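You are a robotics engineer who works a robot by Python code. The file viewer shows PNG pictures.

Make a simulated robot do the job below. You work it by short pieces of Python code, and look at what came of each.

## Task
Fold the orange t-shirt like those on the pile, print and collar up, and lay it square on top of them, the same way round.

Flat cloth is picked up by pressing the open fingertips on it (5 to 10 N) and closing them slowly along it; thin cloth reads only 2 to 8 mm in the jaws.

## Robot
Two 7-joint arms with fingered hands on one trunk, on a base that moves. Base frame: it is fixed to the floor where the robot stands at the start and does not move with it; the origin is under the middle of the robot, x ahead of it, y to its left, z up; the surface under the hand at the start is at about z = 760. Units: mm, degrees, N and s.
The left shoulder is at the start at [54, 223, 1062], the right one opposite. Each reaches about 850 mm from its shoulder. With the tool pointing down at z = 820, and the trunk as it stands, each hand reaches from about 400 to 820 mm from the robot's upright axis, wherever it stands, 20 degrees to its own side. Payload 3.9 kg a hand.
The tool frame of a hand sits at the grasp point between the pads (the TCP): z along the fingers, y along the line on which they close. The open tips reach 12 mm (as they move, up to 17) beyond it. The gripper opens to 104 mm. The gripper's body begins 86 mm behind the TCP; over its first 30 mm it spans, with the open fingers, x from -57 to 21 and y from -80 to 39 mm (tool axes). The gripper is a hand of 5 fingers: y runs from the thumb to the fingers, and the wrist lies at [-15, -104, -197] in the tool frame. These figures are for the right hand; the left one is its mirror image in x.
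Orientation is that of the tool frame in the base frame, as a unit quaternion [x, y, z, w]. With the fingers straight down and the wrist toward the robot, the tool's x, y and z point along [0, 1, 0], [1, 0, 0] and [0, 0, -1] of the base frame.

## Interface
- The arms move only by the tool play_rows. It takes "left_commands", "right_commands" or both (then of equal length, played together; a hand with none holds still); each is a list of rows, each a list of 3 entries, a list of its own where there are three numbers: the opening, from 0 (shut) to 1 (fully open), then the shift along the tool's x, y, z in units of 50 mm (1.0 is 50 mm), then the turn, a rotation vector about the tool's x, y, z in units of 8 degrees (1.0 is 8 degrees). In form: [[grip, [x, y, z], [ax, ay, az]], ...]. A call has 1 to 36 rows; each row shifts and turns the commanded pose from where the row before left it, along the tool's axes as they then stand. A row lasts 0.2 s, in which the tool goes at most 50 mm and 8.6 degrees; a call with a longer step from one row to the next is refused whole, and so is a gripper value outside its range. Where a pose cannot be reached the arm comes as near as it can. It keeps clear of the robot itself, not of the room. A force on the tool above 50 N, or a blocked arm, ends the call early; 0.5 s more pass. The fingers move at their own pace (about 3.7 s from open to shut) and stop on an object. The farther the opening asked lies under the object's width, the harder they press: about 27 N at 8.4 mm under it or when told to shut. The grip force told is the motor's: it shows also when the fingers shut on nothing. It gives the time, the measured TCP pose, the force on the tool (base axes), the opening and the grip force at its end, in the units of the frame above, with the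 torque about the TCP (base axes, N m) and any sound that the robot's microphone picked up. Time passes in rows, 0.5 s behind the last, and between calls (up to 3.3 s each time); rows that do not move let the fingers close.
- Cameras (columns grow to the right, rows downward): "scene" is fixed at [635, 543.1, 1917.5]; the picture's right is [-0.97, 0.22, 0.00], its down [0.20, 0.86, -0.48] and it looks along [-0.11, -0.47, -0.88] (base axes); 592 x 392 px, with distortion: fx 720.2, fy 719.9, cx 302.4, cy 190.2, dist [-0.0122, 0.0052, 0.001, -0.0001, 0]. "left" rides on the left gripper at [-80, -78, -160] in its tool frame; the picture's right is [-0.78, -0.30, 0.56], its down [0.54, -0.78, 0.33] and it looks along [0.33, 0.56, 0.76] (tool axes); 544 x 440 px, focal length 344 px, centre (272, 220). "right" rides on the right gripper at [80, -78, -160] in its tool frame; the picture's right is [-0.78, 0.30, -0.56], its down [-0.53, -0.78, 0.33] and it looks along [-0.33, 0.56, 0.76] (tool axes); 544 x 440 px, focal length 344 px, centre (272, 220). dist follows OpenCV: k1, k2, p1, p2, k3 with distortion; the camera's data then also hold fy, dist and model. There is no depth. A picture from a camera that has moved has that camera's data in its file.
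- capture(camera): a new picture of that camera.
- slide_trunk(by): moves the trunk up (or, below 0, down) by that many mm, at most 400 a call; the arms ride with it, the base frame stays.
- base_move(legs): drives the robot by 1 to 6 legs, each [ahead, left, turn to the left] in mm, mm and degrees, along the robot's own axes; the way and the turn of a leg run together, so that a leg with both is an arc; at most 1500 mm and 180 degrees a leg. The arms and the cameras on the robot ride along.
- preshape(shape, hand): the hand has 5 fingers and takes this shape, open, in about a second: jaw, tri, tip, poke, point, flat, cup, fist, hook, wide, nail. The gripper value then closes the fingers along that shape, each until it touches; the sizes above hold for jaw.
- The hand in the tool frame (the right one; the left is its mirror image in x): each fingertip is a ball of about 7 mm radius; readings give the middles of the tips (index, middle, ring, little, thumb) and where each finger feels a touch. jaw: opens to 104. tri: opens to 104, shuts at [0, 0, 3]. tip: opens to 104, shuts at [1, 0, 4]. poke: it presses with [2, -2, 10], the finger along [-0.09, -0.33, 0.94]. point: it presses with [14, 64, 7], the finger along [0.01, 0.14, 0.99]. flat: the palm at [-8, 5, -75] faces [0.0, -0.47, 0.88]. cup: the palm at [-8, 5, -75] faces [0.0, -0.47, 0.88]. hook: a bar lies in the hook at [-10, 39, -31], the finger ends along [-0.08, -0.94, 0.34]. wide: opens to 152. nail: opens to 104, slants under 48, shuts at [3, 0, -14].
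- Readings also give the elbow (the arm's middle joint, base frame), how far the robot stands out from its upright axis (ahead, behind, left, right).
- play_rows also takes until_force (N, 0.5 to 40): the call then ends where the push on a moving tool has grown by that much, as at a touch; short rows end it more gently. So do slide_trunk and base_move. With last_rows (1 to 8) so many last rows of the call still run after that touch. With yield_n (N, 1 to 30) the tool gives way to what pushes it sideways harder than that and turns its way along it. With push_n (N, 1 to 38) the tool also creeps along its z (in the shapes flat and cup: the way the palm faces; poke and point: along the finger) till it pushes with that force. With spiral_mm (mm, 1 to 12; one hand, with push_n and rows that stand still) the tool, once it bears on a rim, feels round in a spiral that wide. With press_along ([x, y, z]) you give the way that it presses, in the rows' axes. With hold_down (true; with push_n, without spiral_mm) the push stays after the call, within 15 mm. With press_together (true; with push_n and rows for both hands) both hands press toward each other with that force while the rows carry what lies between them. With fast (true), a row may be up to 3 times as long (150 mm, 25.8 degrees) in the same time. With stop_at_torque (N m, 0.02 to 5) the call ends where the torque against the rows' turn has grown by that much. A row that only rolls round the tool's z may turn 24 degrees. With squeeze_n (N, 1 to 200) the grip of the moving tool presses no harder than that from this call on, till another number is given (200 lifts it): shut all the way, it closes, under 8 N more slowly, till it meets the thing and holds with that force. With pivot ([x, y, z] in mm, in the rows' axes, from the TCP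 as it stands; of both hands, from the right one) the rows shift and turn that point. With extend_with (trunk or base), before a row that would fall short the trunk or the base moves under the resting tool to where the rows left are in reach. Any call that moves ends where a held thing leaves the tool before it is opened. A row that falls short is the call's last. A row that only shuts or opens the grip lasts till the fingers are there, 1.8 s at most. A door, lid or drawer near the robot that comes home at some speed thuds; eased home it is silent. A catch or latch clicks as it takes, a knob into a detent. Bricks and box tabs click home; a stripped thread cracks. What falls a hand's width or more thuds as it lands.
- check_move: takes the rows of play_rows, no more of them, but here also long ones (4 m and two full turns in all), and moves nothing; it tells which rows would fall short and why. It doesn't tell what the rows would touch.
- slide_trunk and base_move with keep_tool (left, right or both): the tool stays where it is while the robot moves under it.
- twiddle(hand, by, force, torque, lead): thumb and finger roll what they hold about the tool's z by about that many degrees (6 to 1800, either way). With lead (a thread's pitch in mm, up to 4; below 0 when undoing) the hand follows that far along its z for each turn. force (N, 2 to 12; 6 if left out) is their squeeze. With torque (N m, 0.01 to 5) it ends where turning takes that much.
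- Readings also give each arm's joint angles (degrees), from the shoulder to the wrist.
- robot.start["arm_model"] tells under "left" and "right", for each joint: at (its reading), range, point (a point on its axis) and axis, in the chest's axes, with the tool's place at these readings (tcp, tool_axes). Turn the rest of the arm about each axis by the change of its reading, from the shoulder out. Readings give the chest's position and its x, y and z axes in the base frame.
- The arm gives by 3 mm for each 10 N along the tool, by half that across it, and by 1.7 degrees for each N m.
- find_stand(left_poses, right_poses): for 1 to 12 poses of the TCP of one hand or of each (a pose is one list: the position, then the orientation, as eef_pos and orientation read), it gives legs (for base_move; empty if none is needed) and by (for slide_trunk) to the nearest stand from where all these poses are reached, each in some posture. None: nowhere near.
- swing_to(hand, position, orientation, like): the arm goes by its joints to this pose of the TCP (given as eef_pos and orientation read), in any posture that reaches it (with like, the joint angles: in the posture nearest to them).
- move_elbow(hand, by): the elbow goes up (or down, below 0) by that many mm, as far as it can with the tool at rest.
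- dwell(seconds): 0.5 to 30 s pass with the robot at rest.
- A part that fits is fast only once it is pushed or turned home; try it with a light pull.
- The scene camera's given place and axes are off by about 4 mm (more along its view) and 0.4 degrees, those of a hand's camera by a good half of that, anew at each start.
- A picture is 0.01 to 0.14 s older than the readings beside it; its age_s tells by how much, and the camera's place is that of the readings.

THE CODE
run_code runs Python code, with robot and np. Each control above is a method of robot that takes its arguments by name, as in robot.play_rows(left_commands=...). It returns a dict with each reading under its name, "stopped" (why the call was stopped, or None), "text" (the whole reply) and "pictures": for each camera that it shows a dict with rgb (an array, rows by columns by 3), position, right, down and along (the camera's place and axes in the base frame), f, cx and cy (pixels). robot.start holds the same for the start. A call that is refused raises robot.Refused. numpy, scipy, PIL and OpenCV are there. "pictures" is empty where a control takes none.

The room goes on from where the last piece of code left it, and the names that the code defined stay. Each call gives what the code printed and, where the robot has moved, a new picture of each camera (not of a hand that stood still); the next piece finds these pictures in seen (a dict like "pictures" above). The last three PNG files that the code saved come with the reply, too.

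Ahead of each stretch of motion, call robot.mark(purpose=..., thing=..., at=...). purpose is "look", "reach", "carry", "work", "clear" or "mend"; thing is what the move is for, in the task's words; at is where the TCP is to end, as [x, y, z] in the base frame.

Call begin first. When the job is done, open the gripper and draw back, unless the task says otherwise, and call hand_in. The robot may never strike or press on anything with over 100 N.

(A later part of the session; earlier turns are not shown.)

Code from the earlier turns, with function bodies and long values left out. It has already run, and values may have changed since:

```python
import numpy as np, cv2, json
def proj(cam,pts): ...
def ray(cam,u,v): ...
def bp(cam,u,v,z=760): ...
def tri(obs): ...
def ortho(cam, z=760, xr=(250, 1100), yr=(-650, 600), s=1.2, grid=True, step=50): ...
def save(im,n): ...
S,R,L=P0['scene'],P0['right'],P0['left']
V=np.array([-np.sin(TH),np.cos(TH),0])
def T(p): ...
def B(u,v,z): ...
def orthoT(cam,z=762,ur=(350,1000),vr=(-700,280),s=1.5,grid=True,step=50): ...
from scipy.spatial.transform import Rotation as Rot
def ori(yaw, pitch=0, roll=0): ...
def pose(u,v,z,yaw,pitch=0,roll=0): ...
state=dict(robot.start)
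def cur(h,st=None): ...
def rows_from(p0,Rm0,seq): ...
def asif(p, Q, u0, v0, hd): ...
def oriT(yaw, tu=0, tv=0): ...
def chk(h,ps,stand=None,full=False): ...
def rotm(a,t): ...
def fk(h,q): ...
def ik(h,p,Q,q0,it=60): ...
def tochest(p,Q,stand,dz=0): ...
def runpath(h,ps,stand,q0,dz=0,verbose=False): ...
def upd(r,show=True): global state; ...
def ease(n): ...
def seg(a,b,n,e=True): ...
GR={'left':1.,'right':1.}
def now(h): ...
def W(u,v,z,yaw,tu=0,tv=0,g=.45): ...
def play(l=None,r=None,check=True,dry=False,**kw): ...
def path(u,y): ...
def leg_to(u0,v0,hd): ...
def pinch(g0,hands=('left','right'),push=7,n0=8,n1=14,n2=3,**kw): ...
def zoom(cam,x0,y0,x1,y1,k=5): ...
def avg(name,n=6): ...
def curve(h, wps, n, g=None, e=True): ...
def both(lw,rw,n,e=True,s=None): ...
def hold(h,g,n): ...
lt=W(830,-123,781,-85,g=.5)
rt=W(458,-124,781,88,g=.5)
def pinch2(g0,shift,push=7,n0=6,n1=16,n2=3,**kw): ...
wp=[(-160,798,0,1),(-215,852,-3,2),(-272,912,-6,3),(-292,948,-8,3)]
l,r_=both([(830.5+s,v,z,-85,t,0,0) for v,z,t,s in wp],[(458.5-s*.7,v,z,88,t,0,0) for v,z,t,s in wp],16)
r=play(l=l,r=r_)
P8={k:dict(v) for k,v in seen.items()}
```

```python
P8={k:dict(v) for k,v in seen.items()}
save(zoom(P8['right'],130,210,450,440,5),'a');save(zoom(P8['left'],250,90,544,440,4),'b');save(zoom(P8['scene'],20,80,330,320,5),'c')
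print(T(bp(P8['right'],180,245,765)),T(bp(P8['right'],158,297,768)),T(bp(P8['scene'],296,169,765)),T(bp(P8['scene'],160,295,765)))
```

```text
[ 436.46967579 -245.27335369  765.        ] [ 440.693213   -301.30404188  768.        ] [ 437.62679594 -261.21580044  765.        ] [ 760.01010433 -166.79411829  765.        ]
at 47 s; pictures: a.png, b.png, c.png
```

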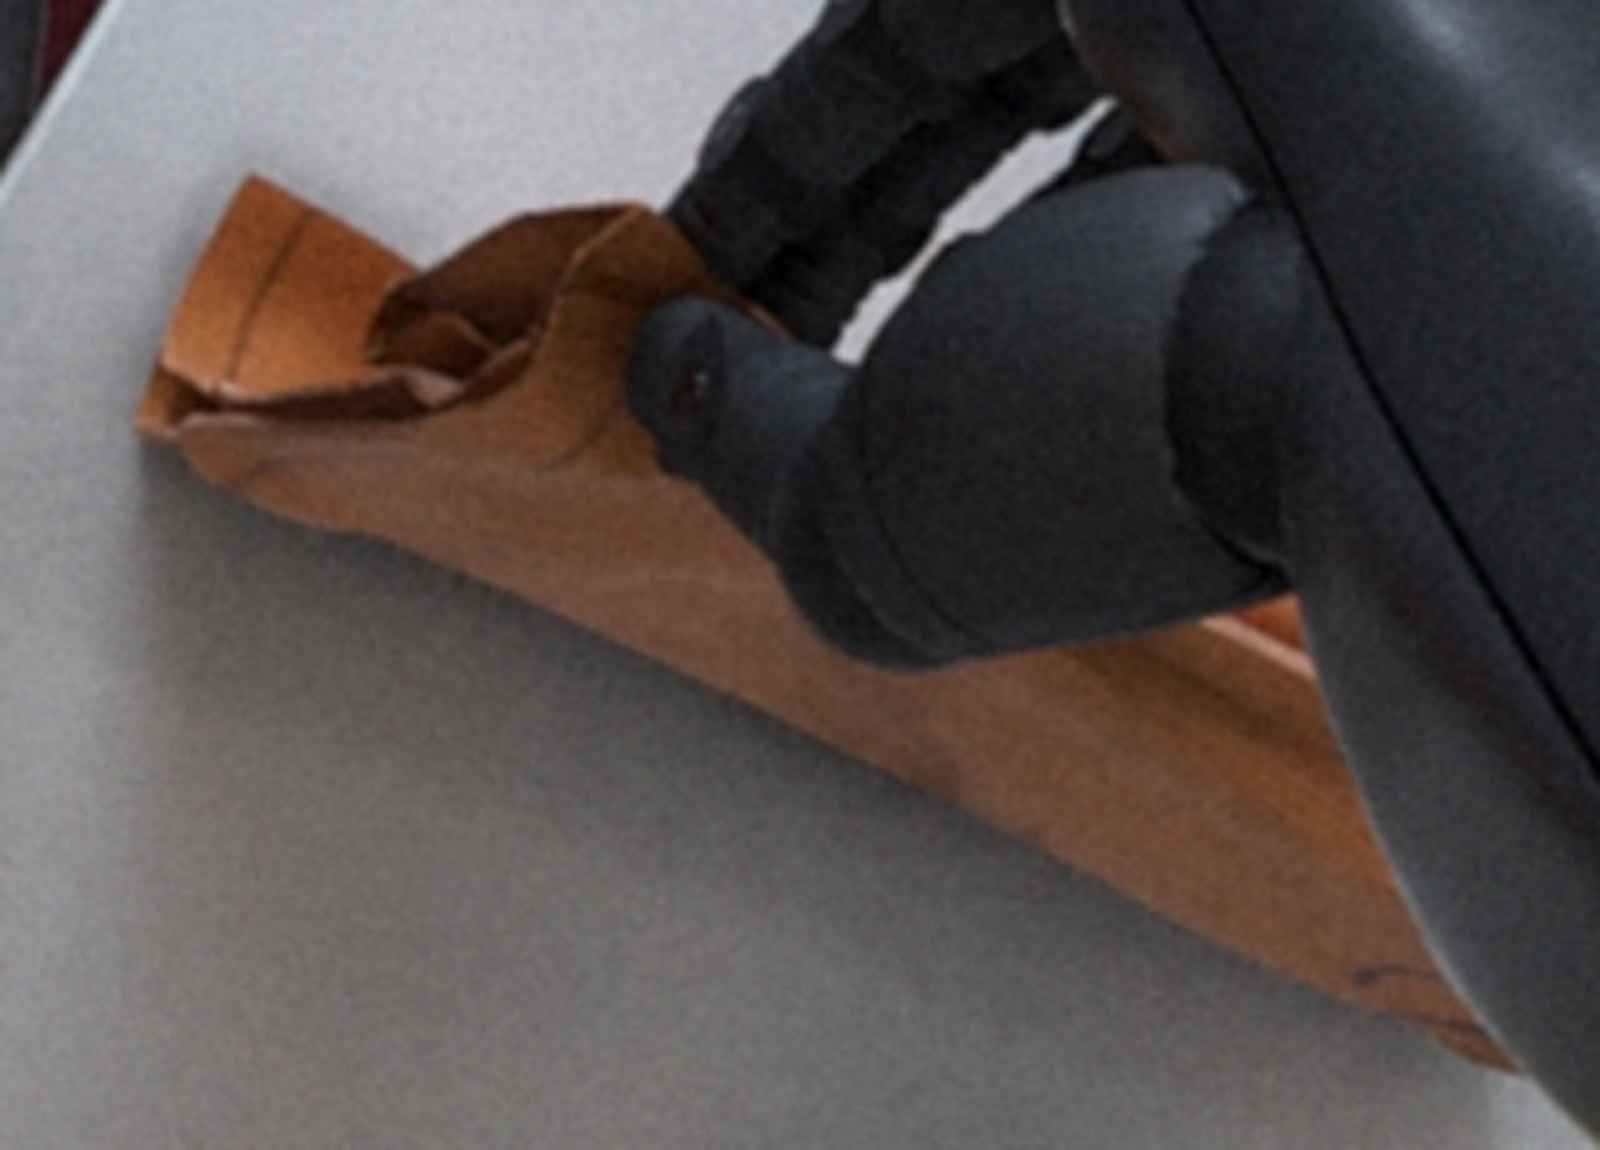

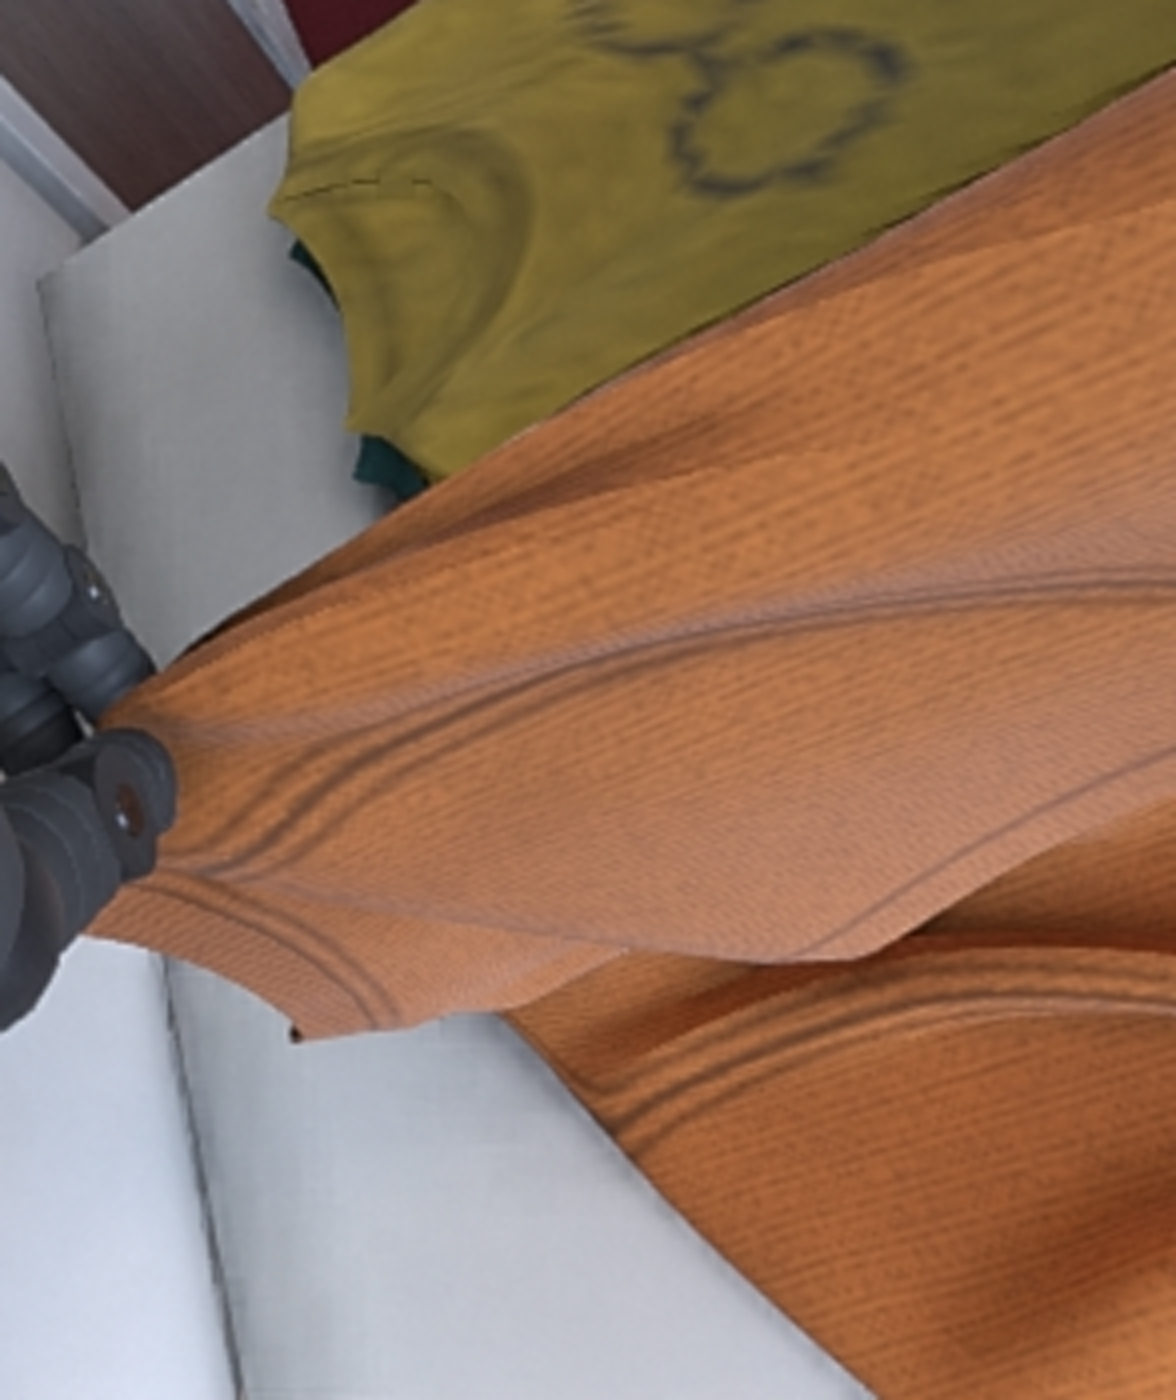

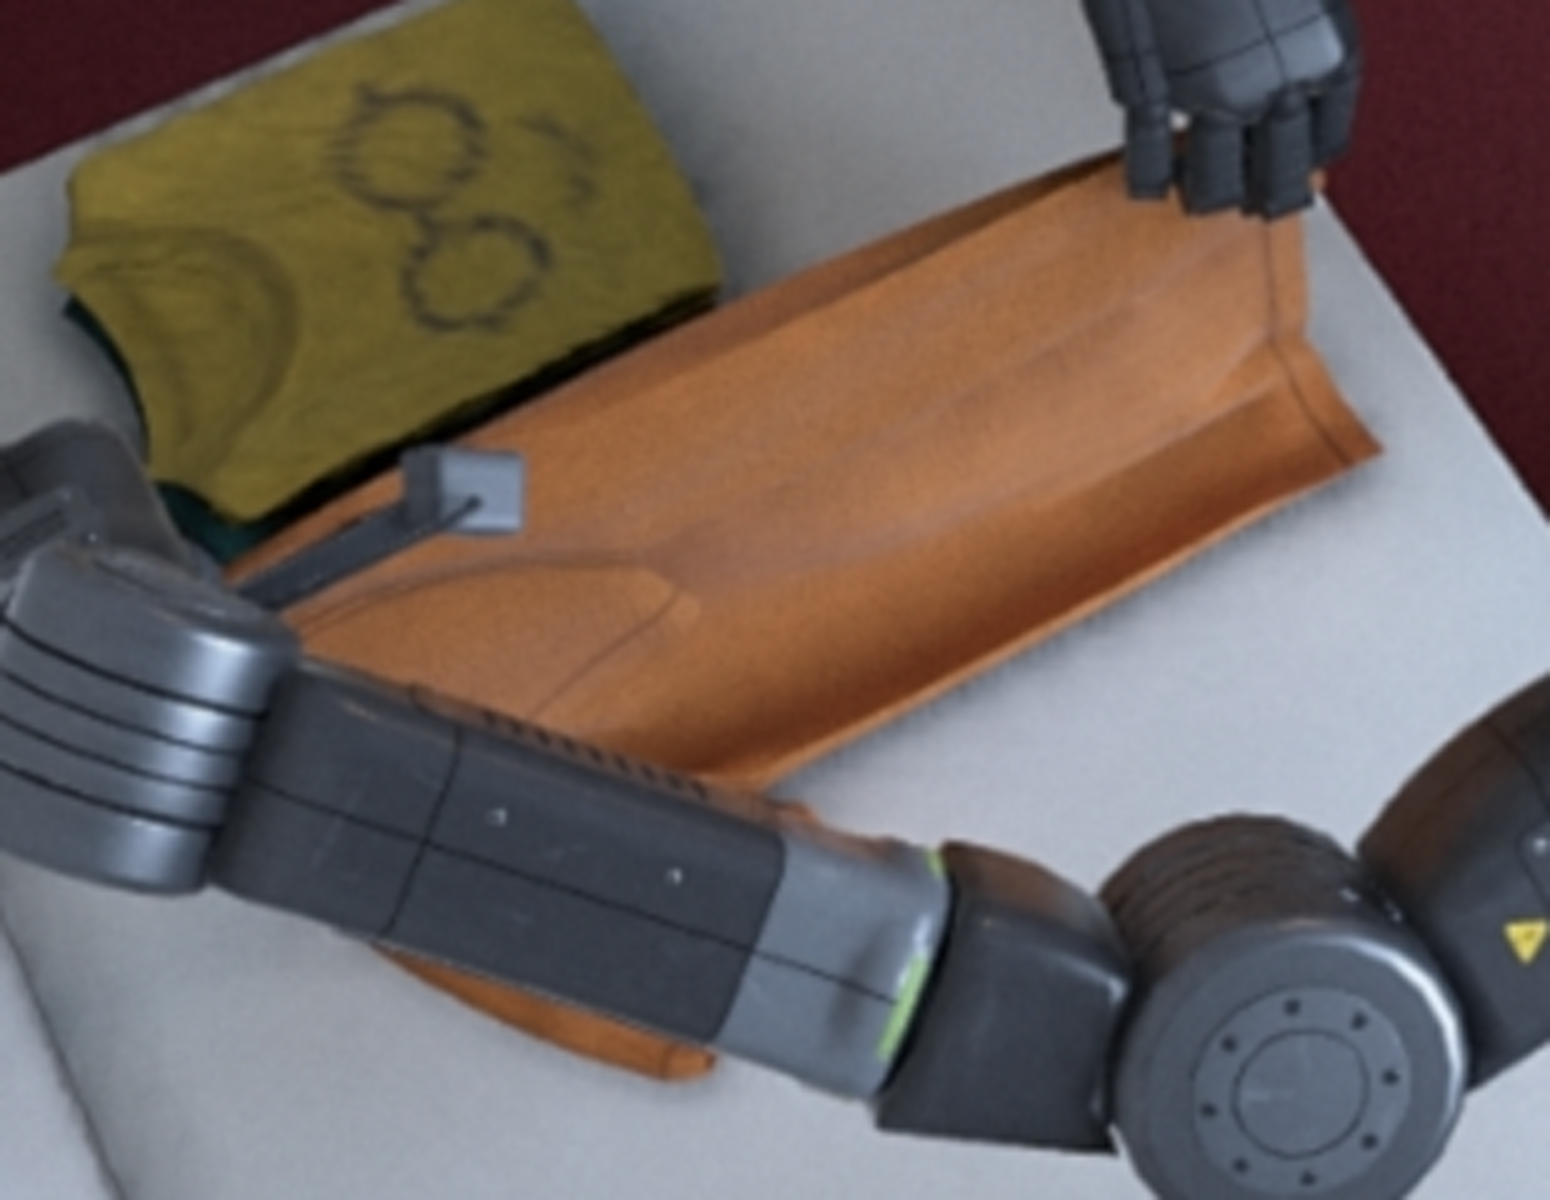

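```python
robot.mark(purpose='work',thing='orange t-shirt',at=[float(x) for x in B(834,-156,785)])
wp=[(-272,916,-10),(-232,852,-17),(-192,808,-22),(-156,785,-25)]
l,r_=both([(834.5,v,z,-85,t,0,0) for v,z,t in wp],[(457,v,z,88,t,0,0) for v,z,t in wp],20)
r=play(l=l,r=r_)
P9={k:dict(v) for k,v in r['pictures'].items()}
save(zoom(P9['right'],150,190,430,440,5),'a');save(orthoT(P9['scene'],770,(380,960),(-480,50),2),'b');save(orthoT(P9['left'],770,(500,960),(-460,0),2),'c')
```

```text
t 51.7 stopped: None | base [207.9, -122.9, -4.4] chest [224.4, -121.1, 1066.2]
  left [ 834.1 -156.5  784. ] F [-0.5, -0.2, 0.0] gap 7.4 grip 26.4 q [54, 39, -23, 62, 101, -74, -68]
  right [ 457.4 -155.4  785.7] F [1.2, 0.1, 0.5] gap 7.4 grip 27.3 q [89, -7, -92, 104, 79, -80, 1]
Traceback (most recent call last):
  File "code25", line 7, in <module>
    save(zoom(P9['right'],150,190,430,440,5),'a');save(orthoT(P9['scene'],770,(380,960),(-480,50),2),'b');save(orthoT(P9['left'],770,(500,960),(-460,0),2),'c')
              ~~^^^^^^^^^
KeyError: 'right'
at 52 s; pictures: scene, right, left
```

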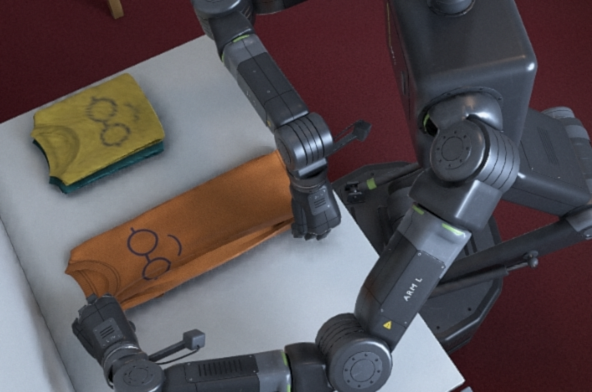

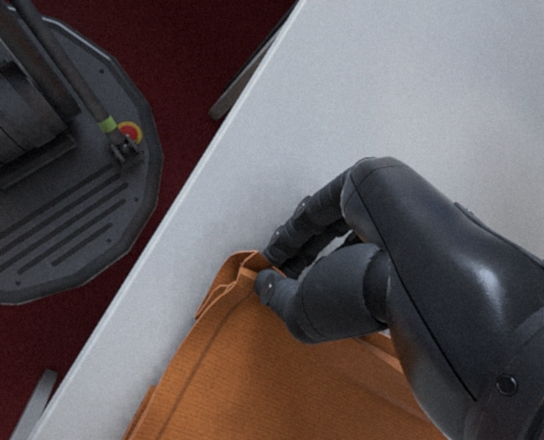

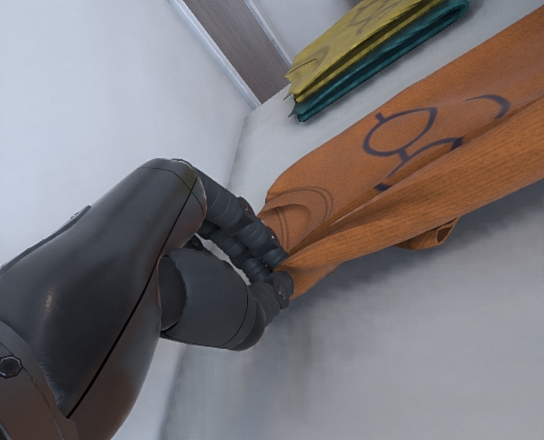

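```python
P9={k:dict(v) for k,v in seen.items()}
save(zoom(P9['left'],240,40,544,330,5),'a');save(orthoT(P9['scene'],770,(380,960),(-480,50),2),'b');save(zoom(P9['right'],110,220,430,440,4),'c')
print(T(bp(P9['left'],437,246,762)),T(bp(P9['left'],458,218,768)),T(bp(P9['left'],408,250,762)))
print(T(bp(P9['right'],153,387,763)),T(bp(P9['right'],195,319,763)))
```

```text
[ 753.11759935 -154.84666803  762.        ] [ 738.59296162 -160.19377018  768.        ] [ 766.52621241 -160.48738103  762.        ]
[ 437.67055983 -235.42548753  763.        ] [ 439.25869343 -192.789485    763.        ]
at 52 s; pictures: a.png, b.png, c.png
```

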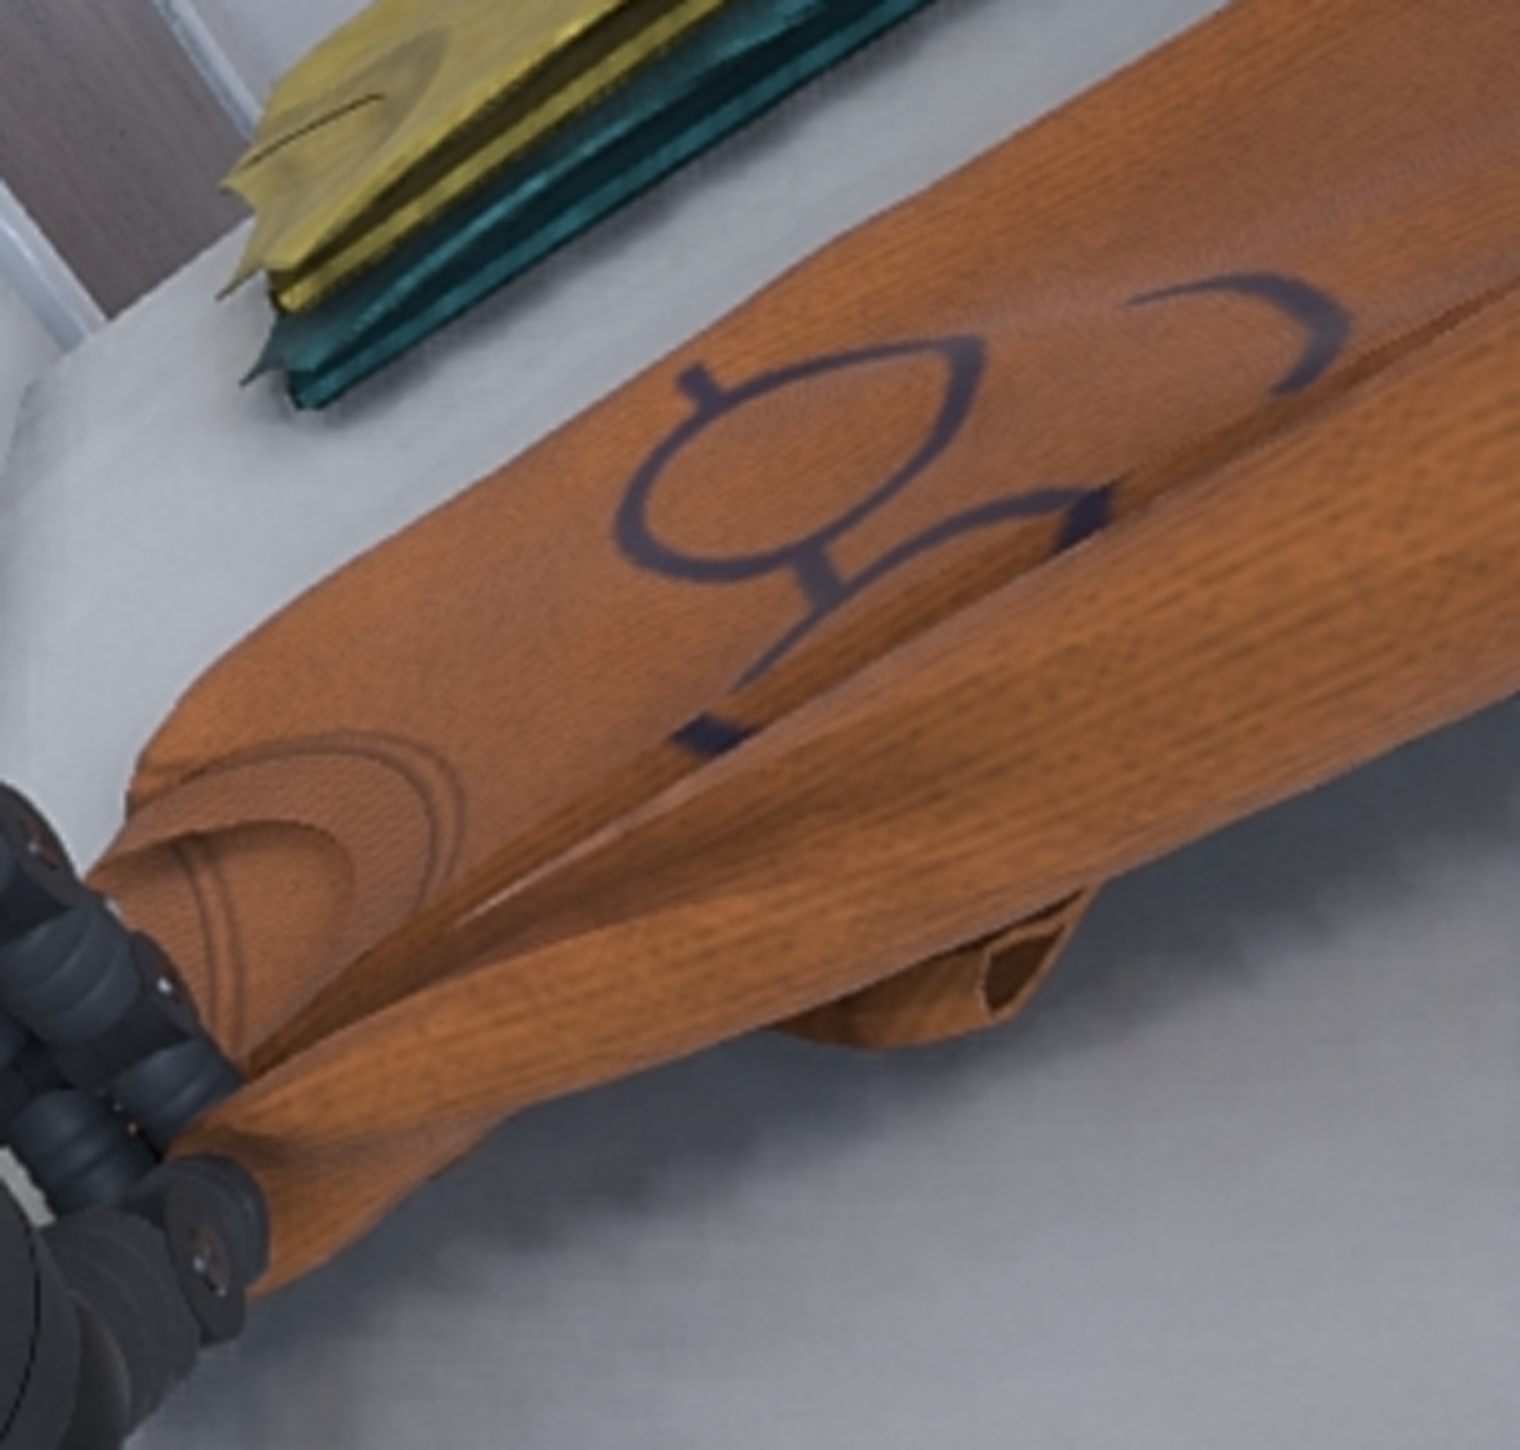

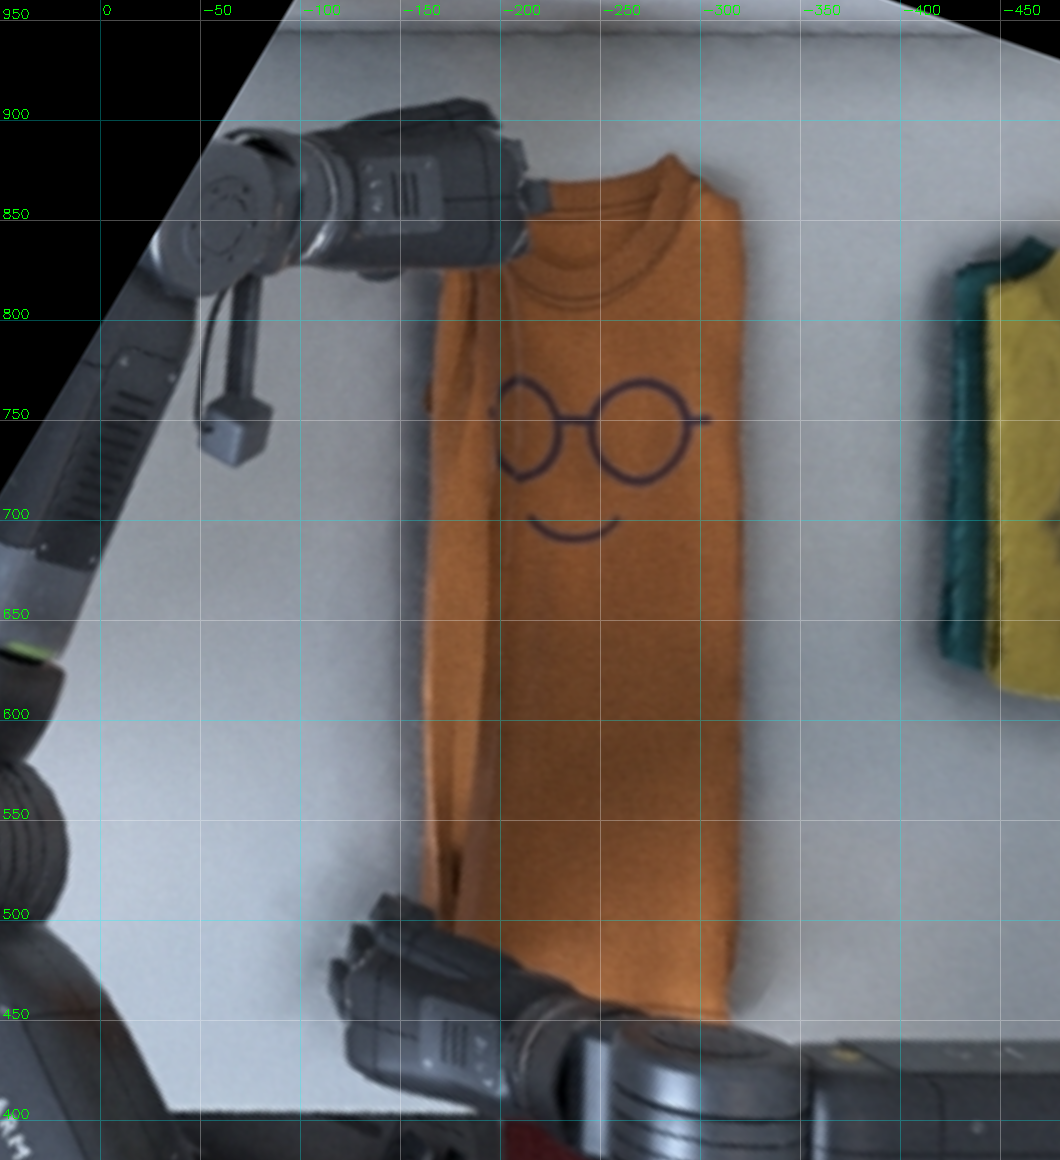

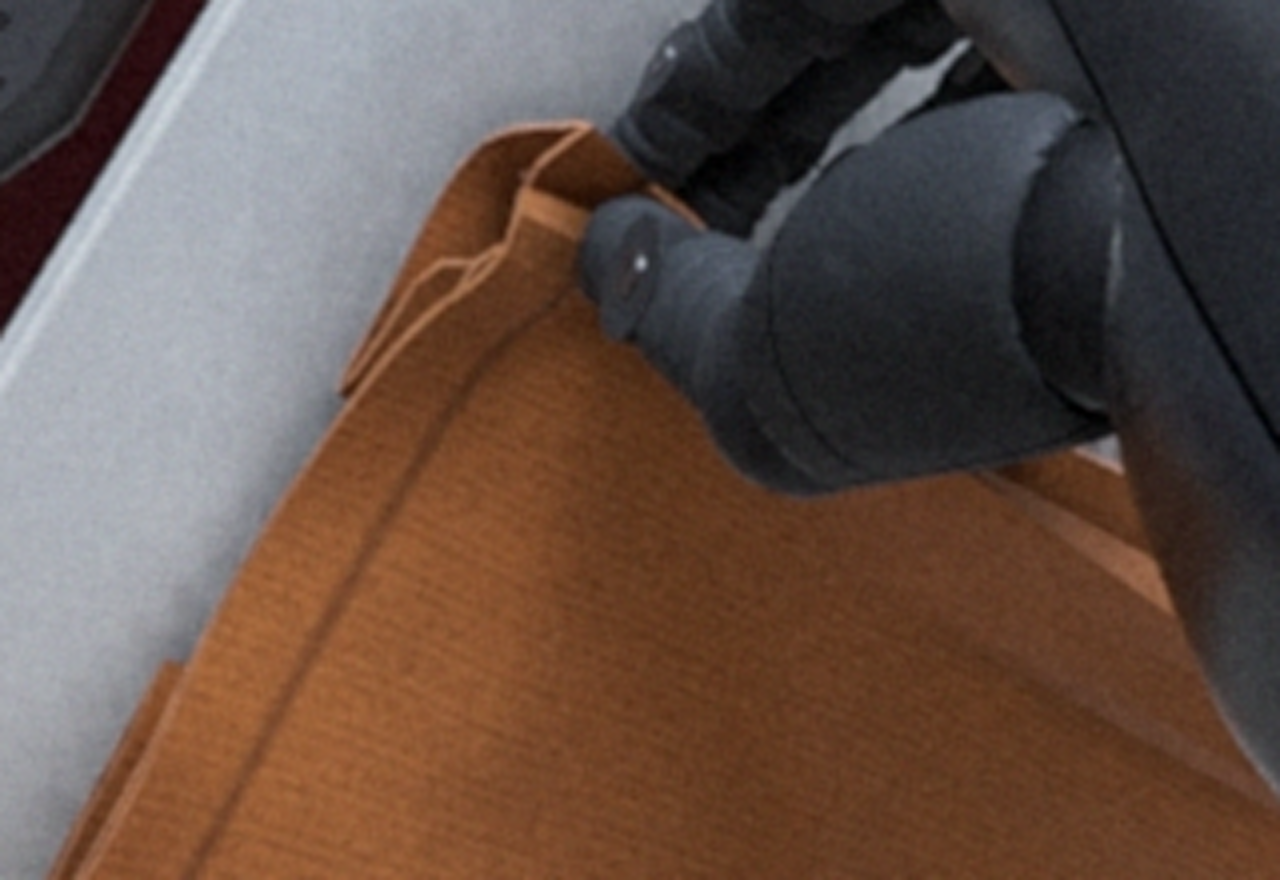

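```python
STB=(190,-372,0)
def oriM(h,yaw=15,roll=9,tv=0):
    s=1 if h=='right' else -1
    # roll outward about the closing line, yaw inward, then tilt about the table's v
    return Rot.from_rotvec(np.radians(tv)*V).as_matrix()@ori(s*yaw,0,s*roll)
print('z axes',T(oriM('right')[:,2]),T(oriM('left')[:,2]),T(oriM('left',tv=-40)[:,2]))
hl=asif(B(660,-155,885),oriM('left'),*STB);hr=asif(B(660,-300,885),oriM('right'),*STB)
print(T(hl[0]),T(hr[0]))
def lr(lseq,rseq):
    t=robot.check_move(left_commands=rows_from(*cur('left'),lseq),right_commands=rows_from(*cur('right'),rseq))['text']
    return '\n'.join(x for x in t.split('\n') if 'fingertips' not in x)
def st(p,Q,stand=STB): return (*asif(p,Q,*stand),.5)
for yaw,roll in [(15,9),(12,8),(10,6),(20,9)]:
    pth=[(660,0,885,0),(660,0,772,0),(740,0,860,-8),(820,0,1000,-20),(835,-287,1040,-25),(730,-287,900,-35),(628,-287,817,-42)]
    print(yaw,roll,lr([W(834,-130,860,-85,-15)]+[st(B(u,-157+dv,z),oriM('left',yaw,roll,tv)) for u,dv,z,tv in pth],[W(457,-130,860,88,-15)]+[st(B(u,-295+dv,z),oriM('right',yaw,roll,tv)) for u,dv,z,tv in pth]))
```

```text
z axes [-0.04048822  0.15110409 -0.98768834] [-0.04048822 -0.15110409 -0.98768834] [ 0.60385805 -0.15110409 -0.78263849]
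[ 677.2529025  -158.42427917  885.        ] [ 622.23175937 -292.57968833  885.        ]
15 9 every row is in reach
12 8 every row is in reach
10 6 every row is in reach
20 9 every row is in reach
at 52 s; pictures: scene
```

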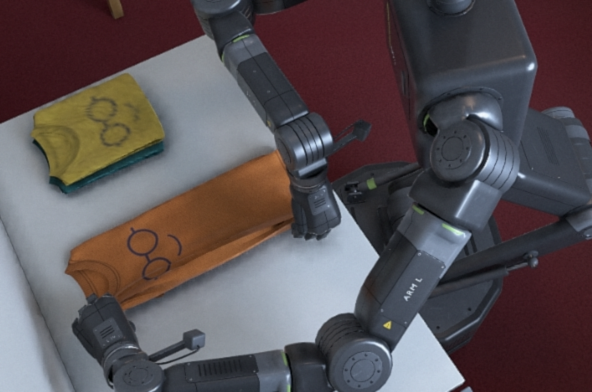

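```python
robot.mark(purpose='work',thing='orange t-shirt',at=[float(x) for x in B(833,-147,784)])
l=seg(now('left'),W(833.5,-147,784,-85,-25,g=0),2,False);r_=seg(now('right'),W(457.5,-152,785,88,-25,g=0),2,False)
r=play(l=l,r=r_)
robot.mark(purpose='clear',thing='orange t-shirt',at=[float(x) for x in B(830,-122,850)])
GR['left']=GR['right']=.3
l,r_=both([(833,-132,800,-85,-24,0,.3),(832,-120,822,-85,-20,0,.34),(828,-120,855,-83,-13,0,.4)],[(458,-137,801,88,-24,0,.3),(459,-126,822,88,-20,0,.34),(463,-128,855,86,-13,0,.4)],7)
r=play(l=hold('left',.3,1)+l,r=hold('right',.3,1)+r_)
if r:
    robot.mark(purpose='reach',thing='orange t-shirt',at=[float(x) for x in B(660,-155,885)])
    l=seg(now('left'),(*hl,.58),11);r_=seg(now('right'),(*hr,.58),11)
    cam=lambda s,sx:s[0]+s[1]@np.array([sx*86,-86,-170])
    print('camera distance',[round(np.linalg.norm(cam(a,-1)-cam(b,1))) for a,b in zip(l,r_)])
    print('left camera to right tcp',[round(np.linalg.norm((cam(a,-1)-b[0])[:2])) for a,b in zip(l,r_)])
    print('tcp distance',[round(np.linalg.norm(a[0]-b[0])) for a,b in zip(l,r_)])
```

```text
t 52.5 stopped: None | base [207.9, -122.9, -4.4] chest [224.2, -120.9, 1066.3]
  left [ 833.9 -146.8  784.2] F [-0.6, -0.4, -0.3] gap 7.4 grip 27.6 q [52, 40, -22, 62, 102, -74, -68]
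  right [ 457.5 -152.4  784.2] F [1.1, 0.2, 0.3] gap 7.4 grip 27.2 q [89, -8, -92, 104, 79, -79, 1]
t 55.2 stopped: None | base [207.9, -122.9, -4.4] chest [223.9, -121.0, 1067.0]
  left [ 828.  -119.9  855.3] F [0.2, -0.5, 0.0] gap 41.1 grip 0.0 q [62, 46, -29, 72, 95, -80, -51]
  right [ 462.9 -128.3  855.7] F [0.4, 0.2, 0.1] gap 41.4 grip 0.1 q [95, -4, -85, 107, 86, -72, 3]
camera distance [380, 356, 327, 294, 256, 217, 178, 142, 112, 90, 77]
left camera to right tcp [277, 253, 227, 200, 175, 155, 142, 136, 138, 143, 148]
tcp distance [348, 324, 297, 267, 237, 208, 183, 164, 152, 146, 145]
at 55 s; pictures: scene, right, left
```

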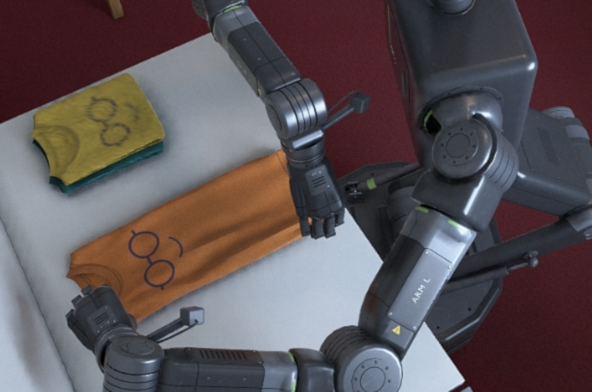

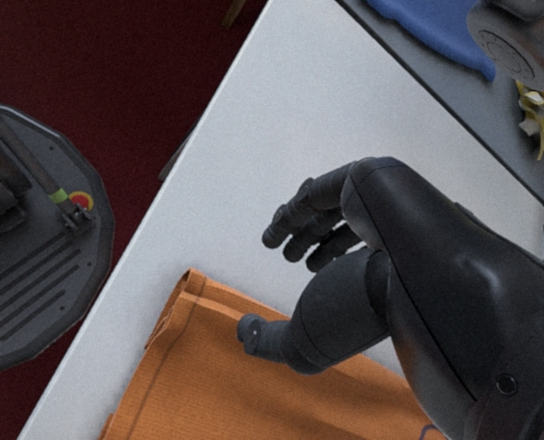

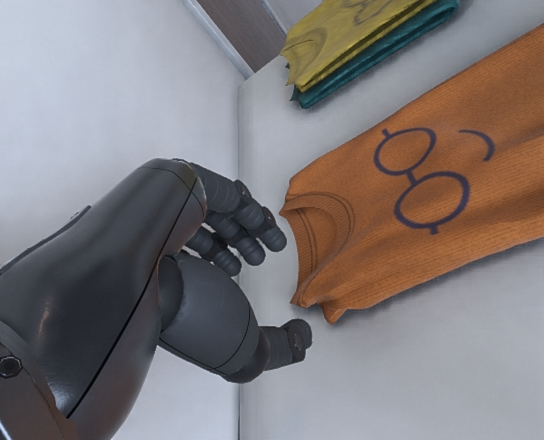

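```python
P10={k:dict(v) for k,v in seen.items()}
save(zoom(P10['left'],240,10,544,340,4),'a');save(np.hstack([orthoT(P10['scene'],772,(380,960),(-400,-50),2),orthoT(P10['left'],772,(380,960),(-400,-50),2),orthoT(P10['right'],772,(380,960),(-300,-50),2)]),'b');save(zoom(P10['right'],90,240,430,440,4),'c')
for n,o in {'bridge':[(P10['left'],412,176),(P10['scene'],152.5,259)],'templeR':[(P10['left'],385,130),(P10['scene'],132,231)],'templeL':[(P10['left'],436,232),(P10['scene'],164,289)],'neckR':[(P10['left'],280,210),(P10['scene'],66,277)]}.items():
    p,e=tri(o);print(n,T(p).round(1),e)
```

```text
bridge [ 743.1 -237.3  756.2] [array([ 0.5, -0.4]), array([-0.3,  0.1])]
templeR [ 748.6 -302.1  762.5] [array([-2.3,  1.6]), array([ 1.3, -0.8])]
templeL [ 748.2 -181.   747.1] [array([-1.2,  0.9]), array([ 0.5, -0.5])]
neckR [ 885.2 -288.6  747.7] [array([-0.4,  1. ]), array([ 0.3, -0.7])]
at 55 s; pictures: a.png, b.png, c.png
```

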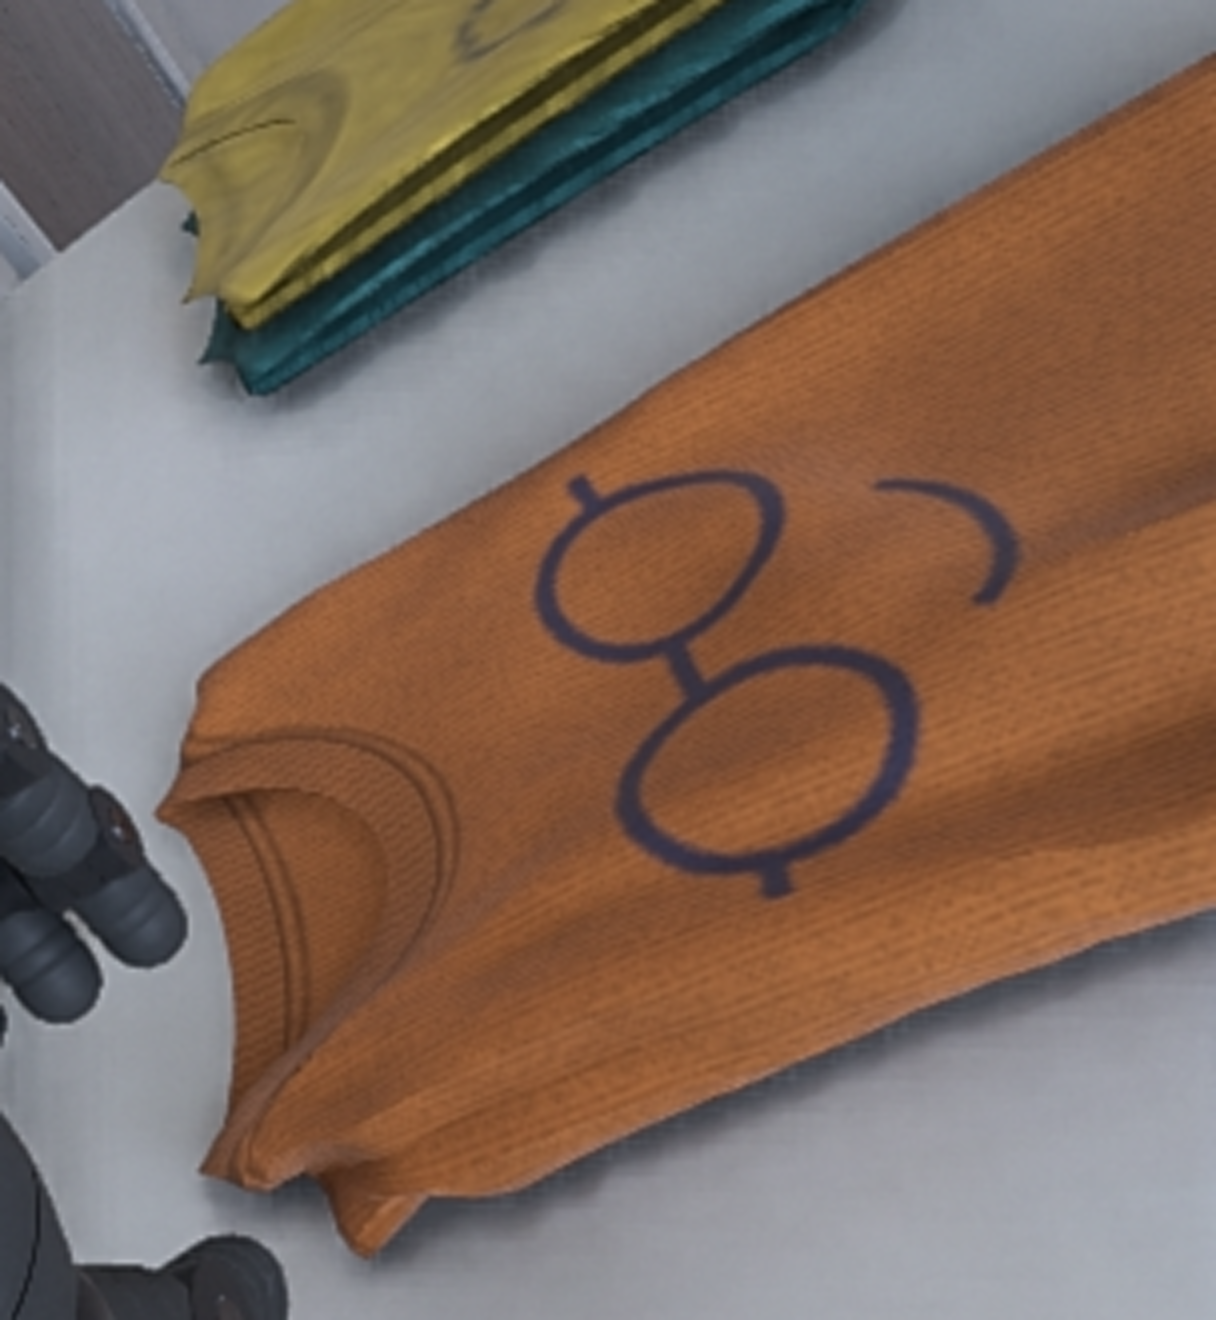

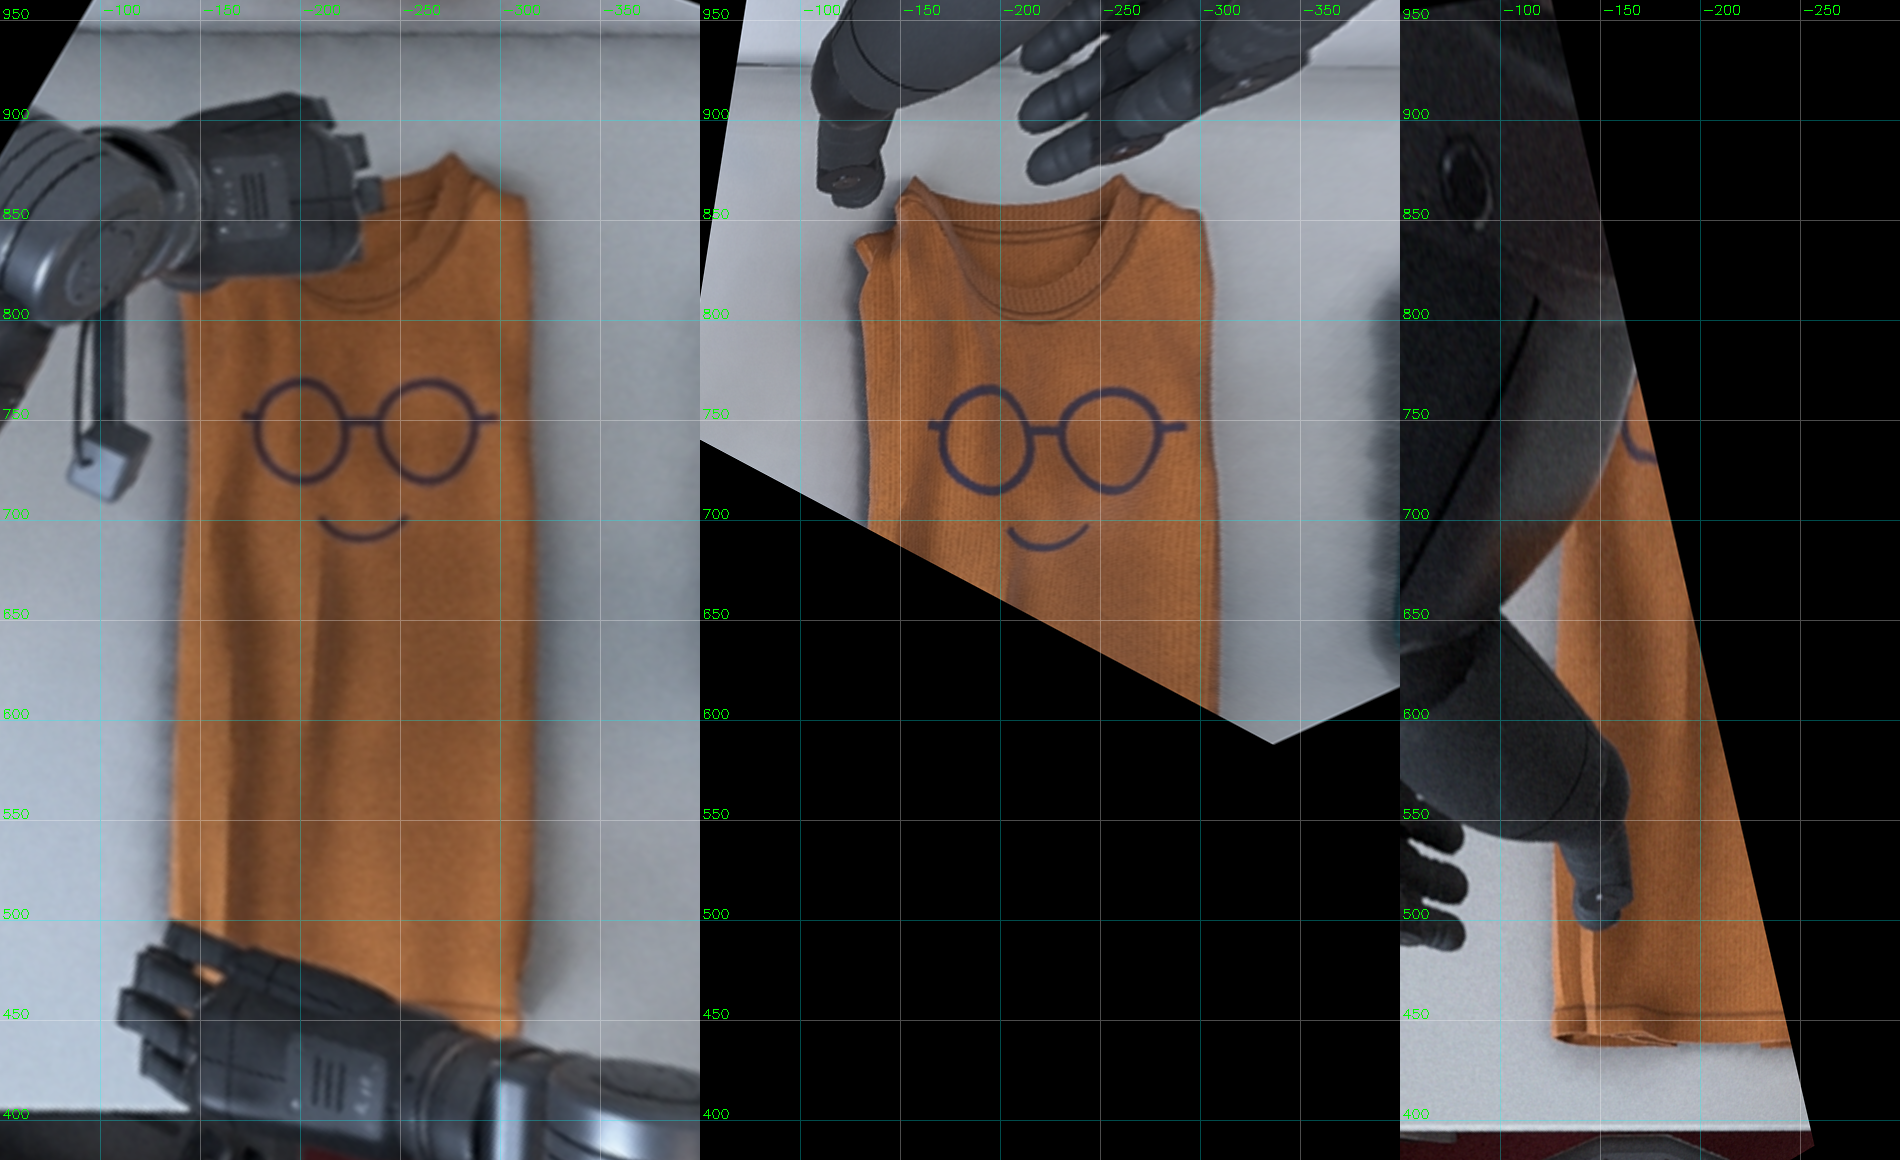

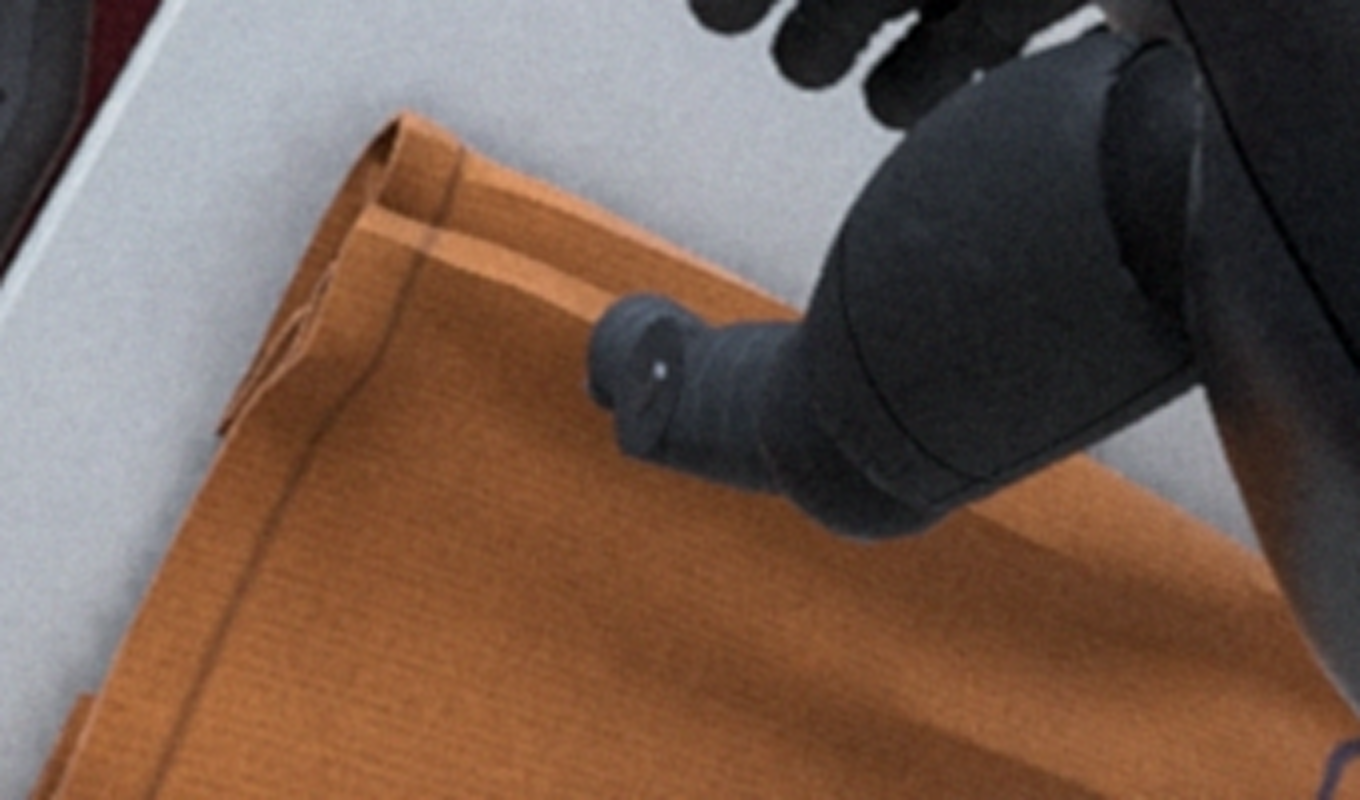

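```python
print('chair foot',T(bp(S,117,17,0)).round())
robot.mark(purpose='reach',thing='orange t-shirt',at=[float(x) for x in B(660,-155,885)])
r=play(l=seg(now('left'),(*hl,.58),11),r=seg(now('right'),(*hr,.58),11))
if r and not r['stopped']:
    lg=leg_to(*STB);print(lg)
    r=upd(robot.base_move(legs=[lg]))
    x,y,h=state['robot x, y, heading'];print(T([x,y,0]),h-17.9)
```

```text
chair foot [  441. -1498.    -0.]
Traceback (most recent call last):
  File "code30", line 4, in <module>
    r=play(l=seg(now('left'),(*hl,.58),11),r=seg(now('right'),(*hr,.58),11))
  File "code9", line 30, in play
    res=robot.play_rows(**a,**kw)
Refused: row 3 steps farther than a row can; nothing moved
at 55 s; pictures: scene
```

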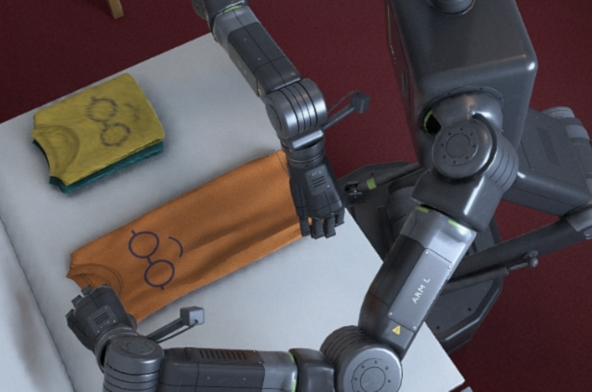

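```python
r=play(l=seg(now('left'),(*hl,.58),15),r=seg(now('right'),(*hr,.58),15))
if r and not r['stopped']:
    lg=leg_to(*STB);print(lg)
    r=upd(robot.base_move(legs=[lg]))
    x,y,h=state['robot x, y, heading'];print(T([x,y,0]),h-17.9)
```

```text
t 58.7 stopped: None | base [207.9, -122.9, -4.4] chest [224.4, -121.9, 1065.7]
  left [ 677.5 -158.7  884.5] F [-0.1, -0.2, 0.1] gap 59.2 grip 0.0 q [55, 57, -32, 124, 64, -83, 38]
  right [ 622.2 -292.9  884.1] F [0.0, 0.2, 0.2] gap 58.5 grip 0.1 q [96, 17, -84, 110, 54, -81, 82]
[66.75729178193278, -182.90450348368816, 22.299999999999997]
t 60.7 stopped: None | base [295.2, -294.2, 18.2] chest [311.2, -288.2, 1065.7]
  left [ 661.1 -154.5  884.4] F [0.0, -0.3, -0.4] gap 59.2 grip 0.1 q [55, 57, -32, 124, 64, -83, 38]
  right [ 661.2 -300.3  883.9] F [0.2, 0.0, 0.1] gap 58.5 grip 0.1 q [96, 18, -84, 110, 54, -81, 82]
[ 190.48635107 -370.6907472     0.        ] 0.3000000000000007
at 61 s; pictures: scene, right, left
```

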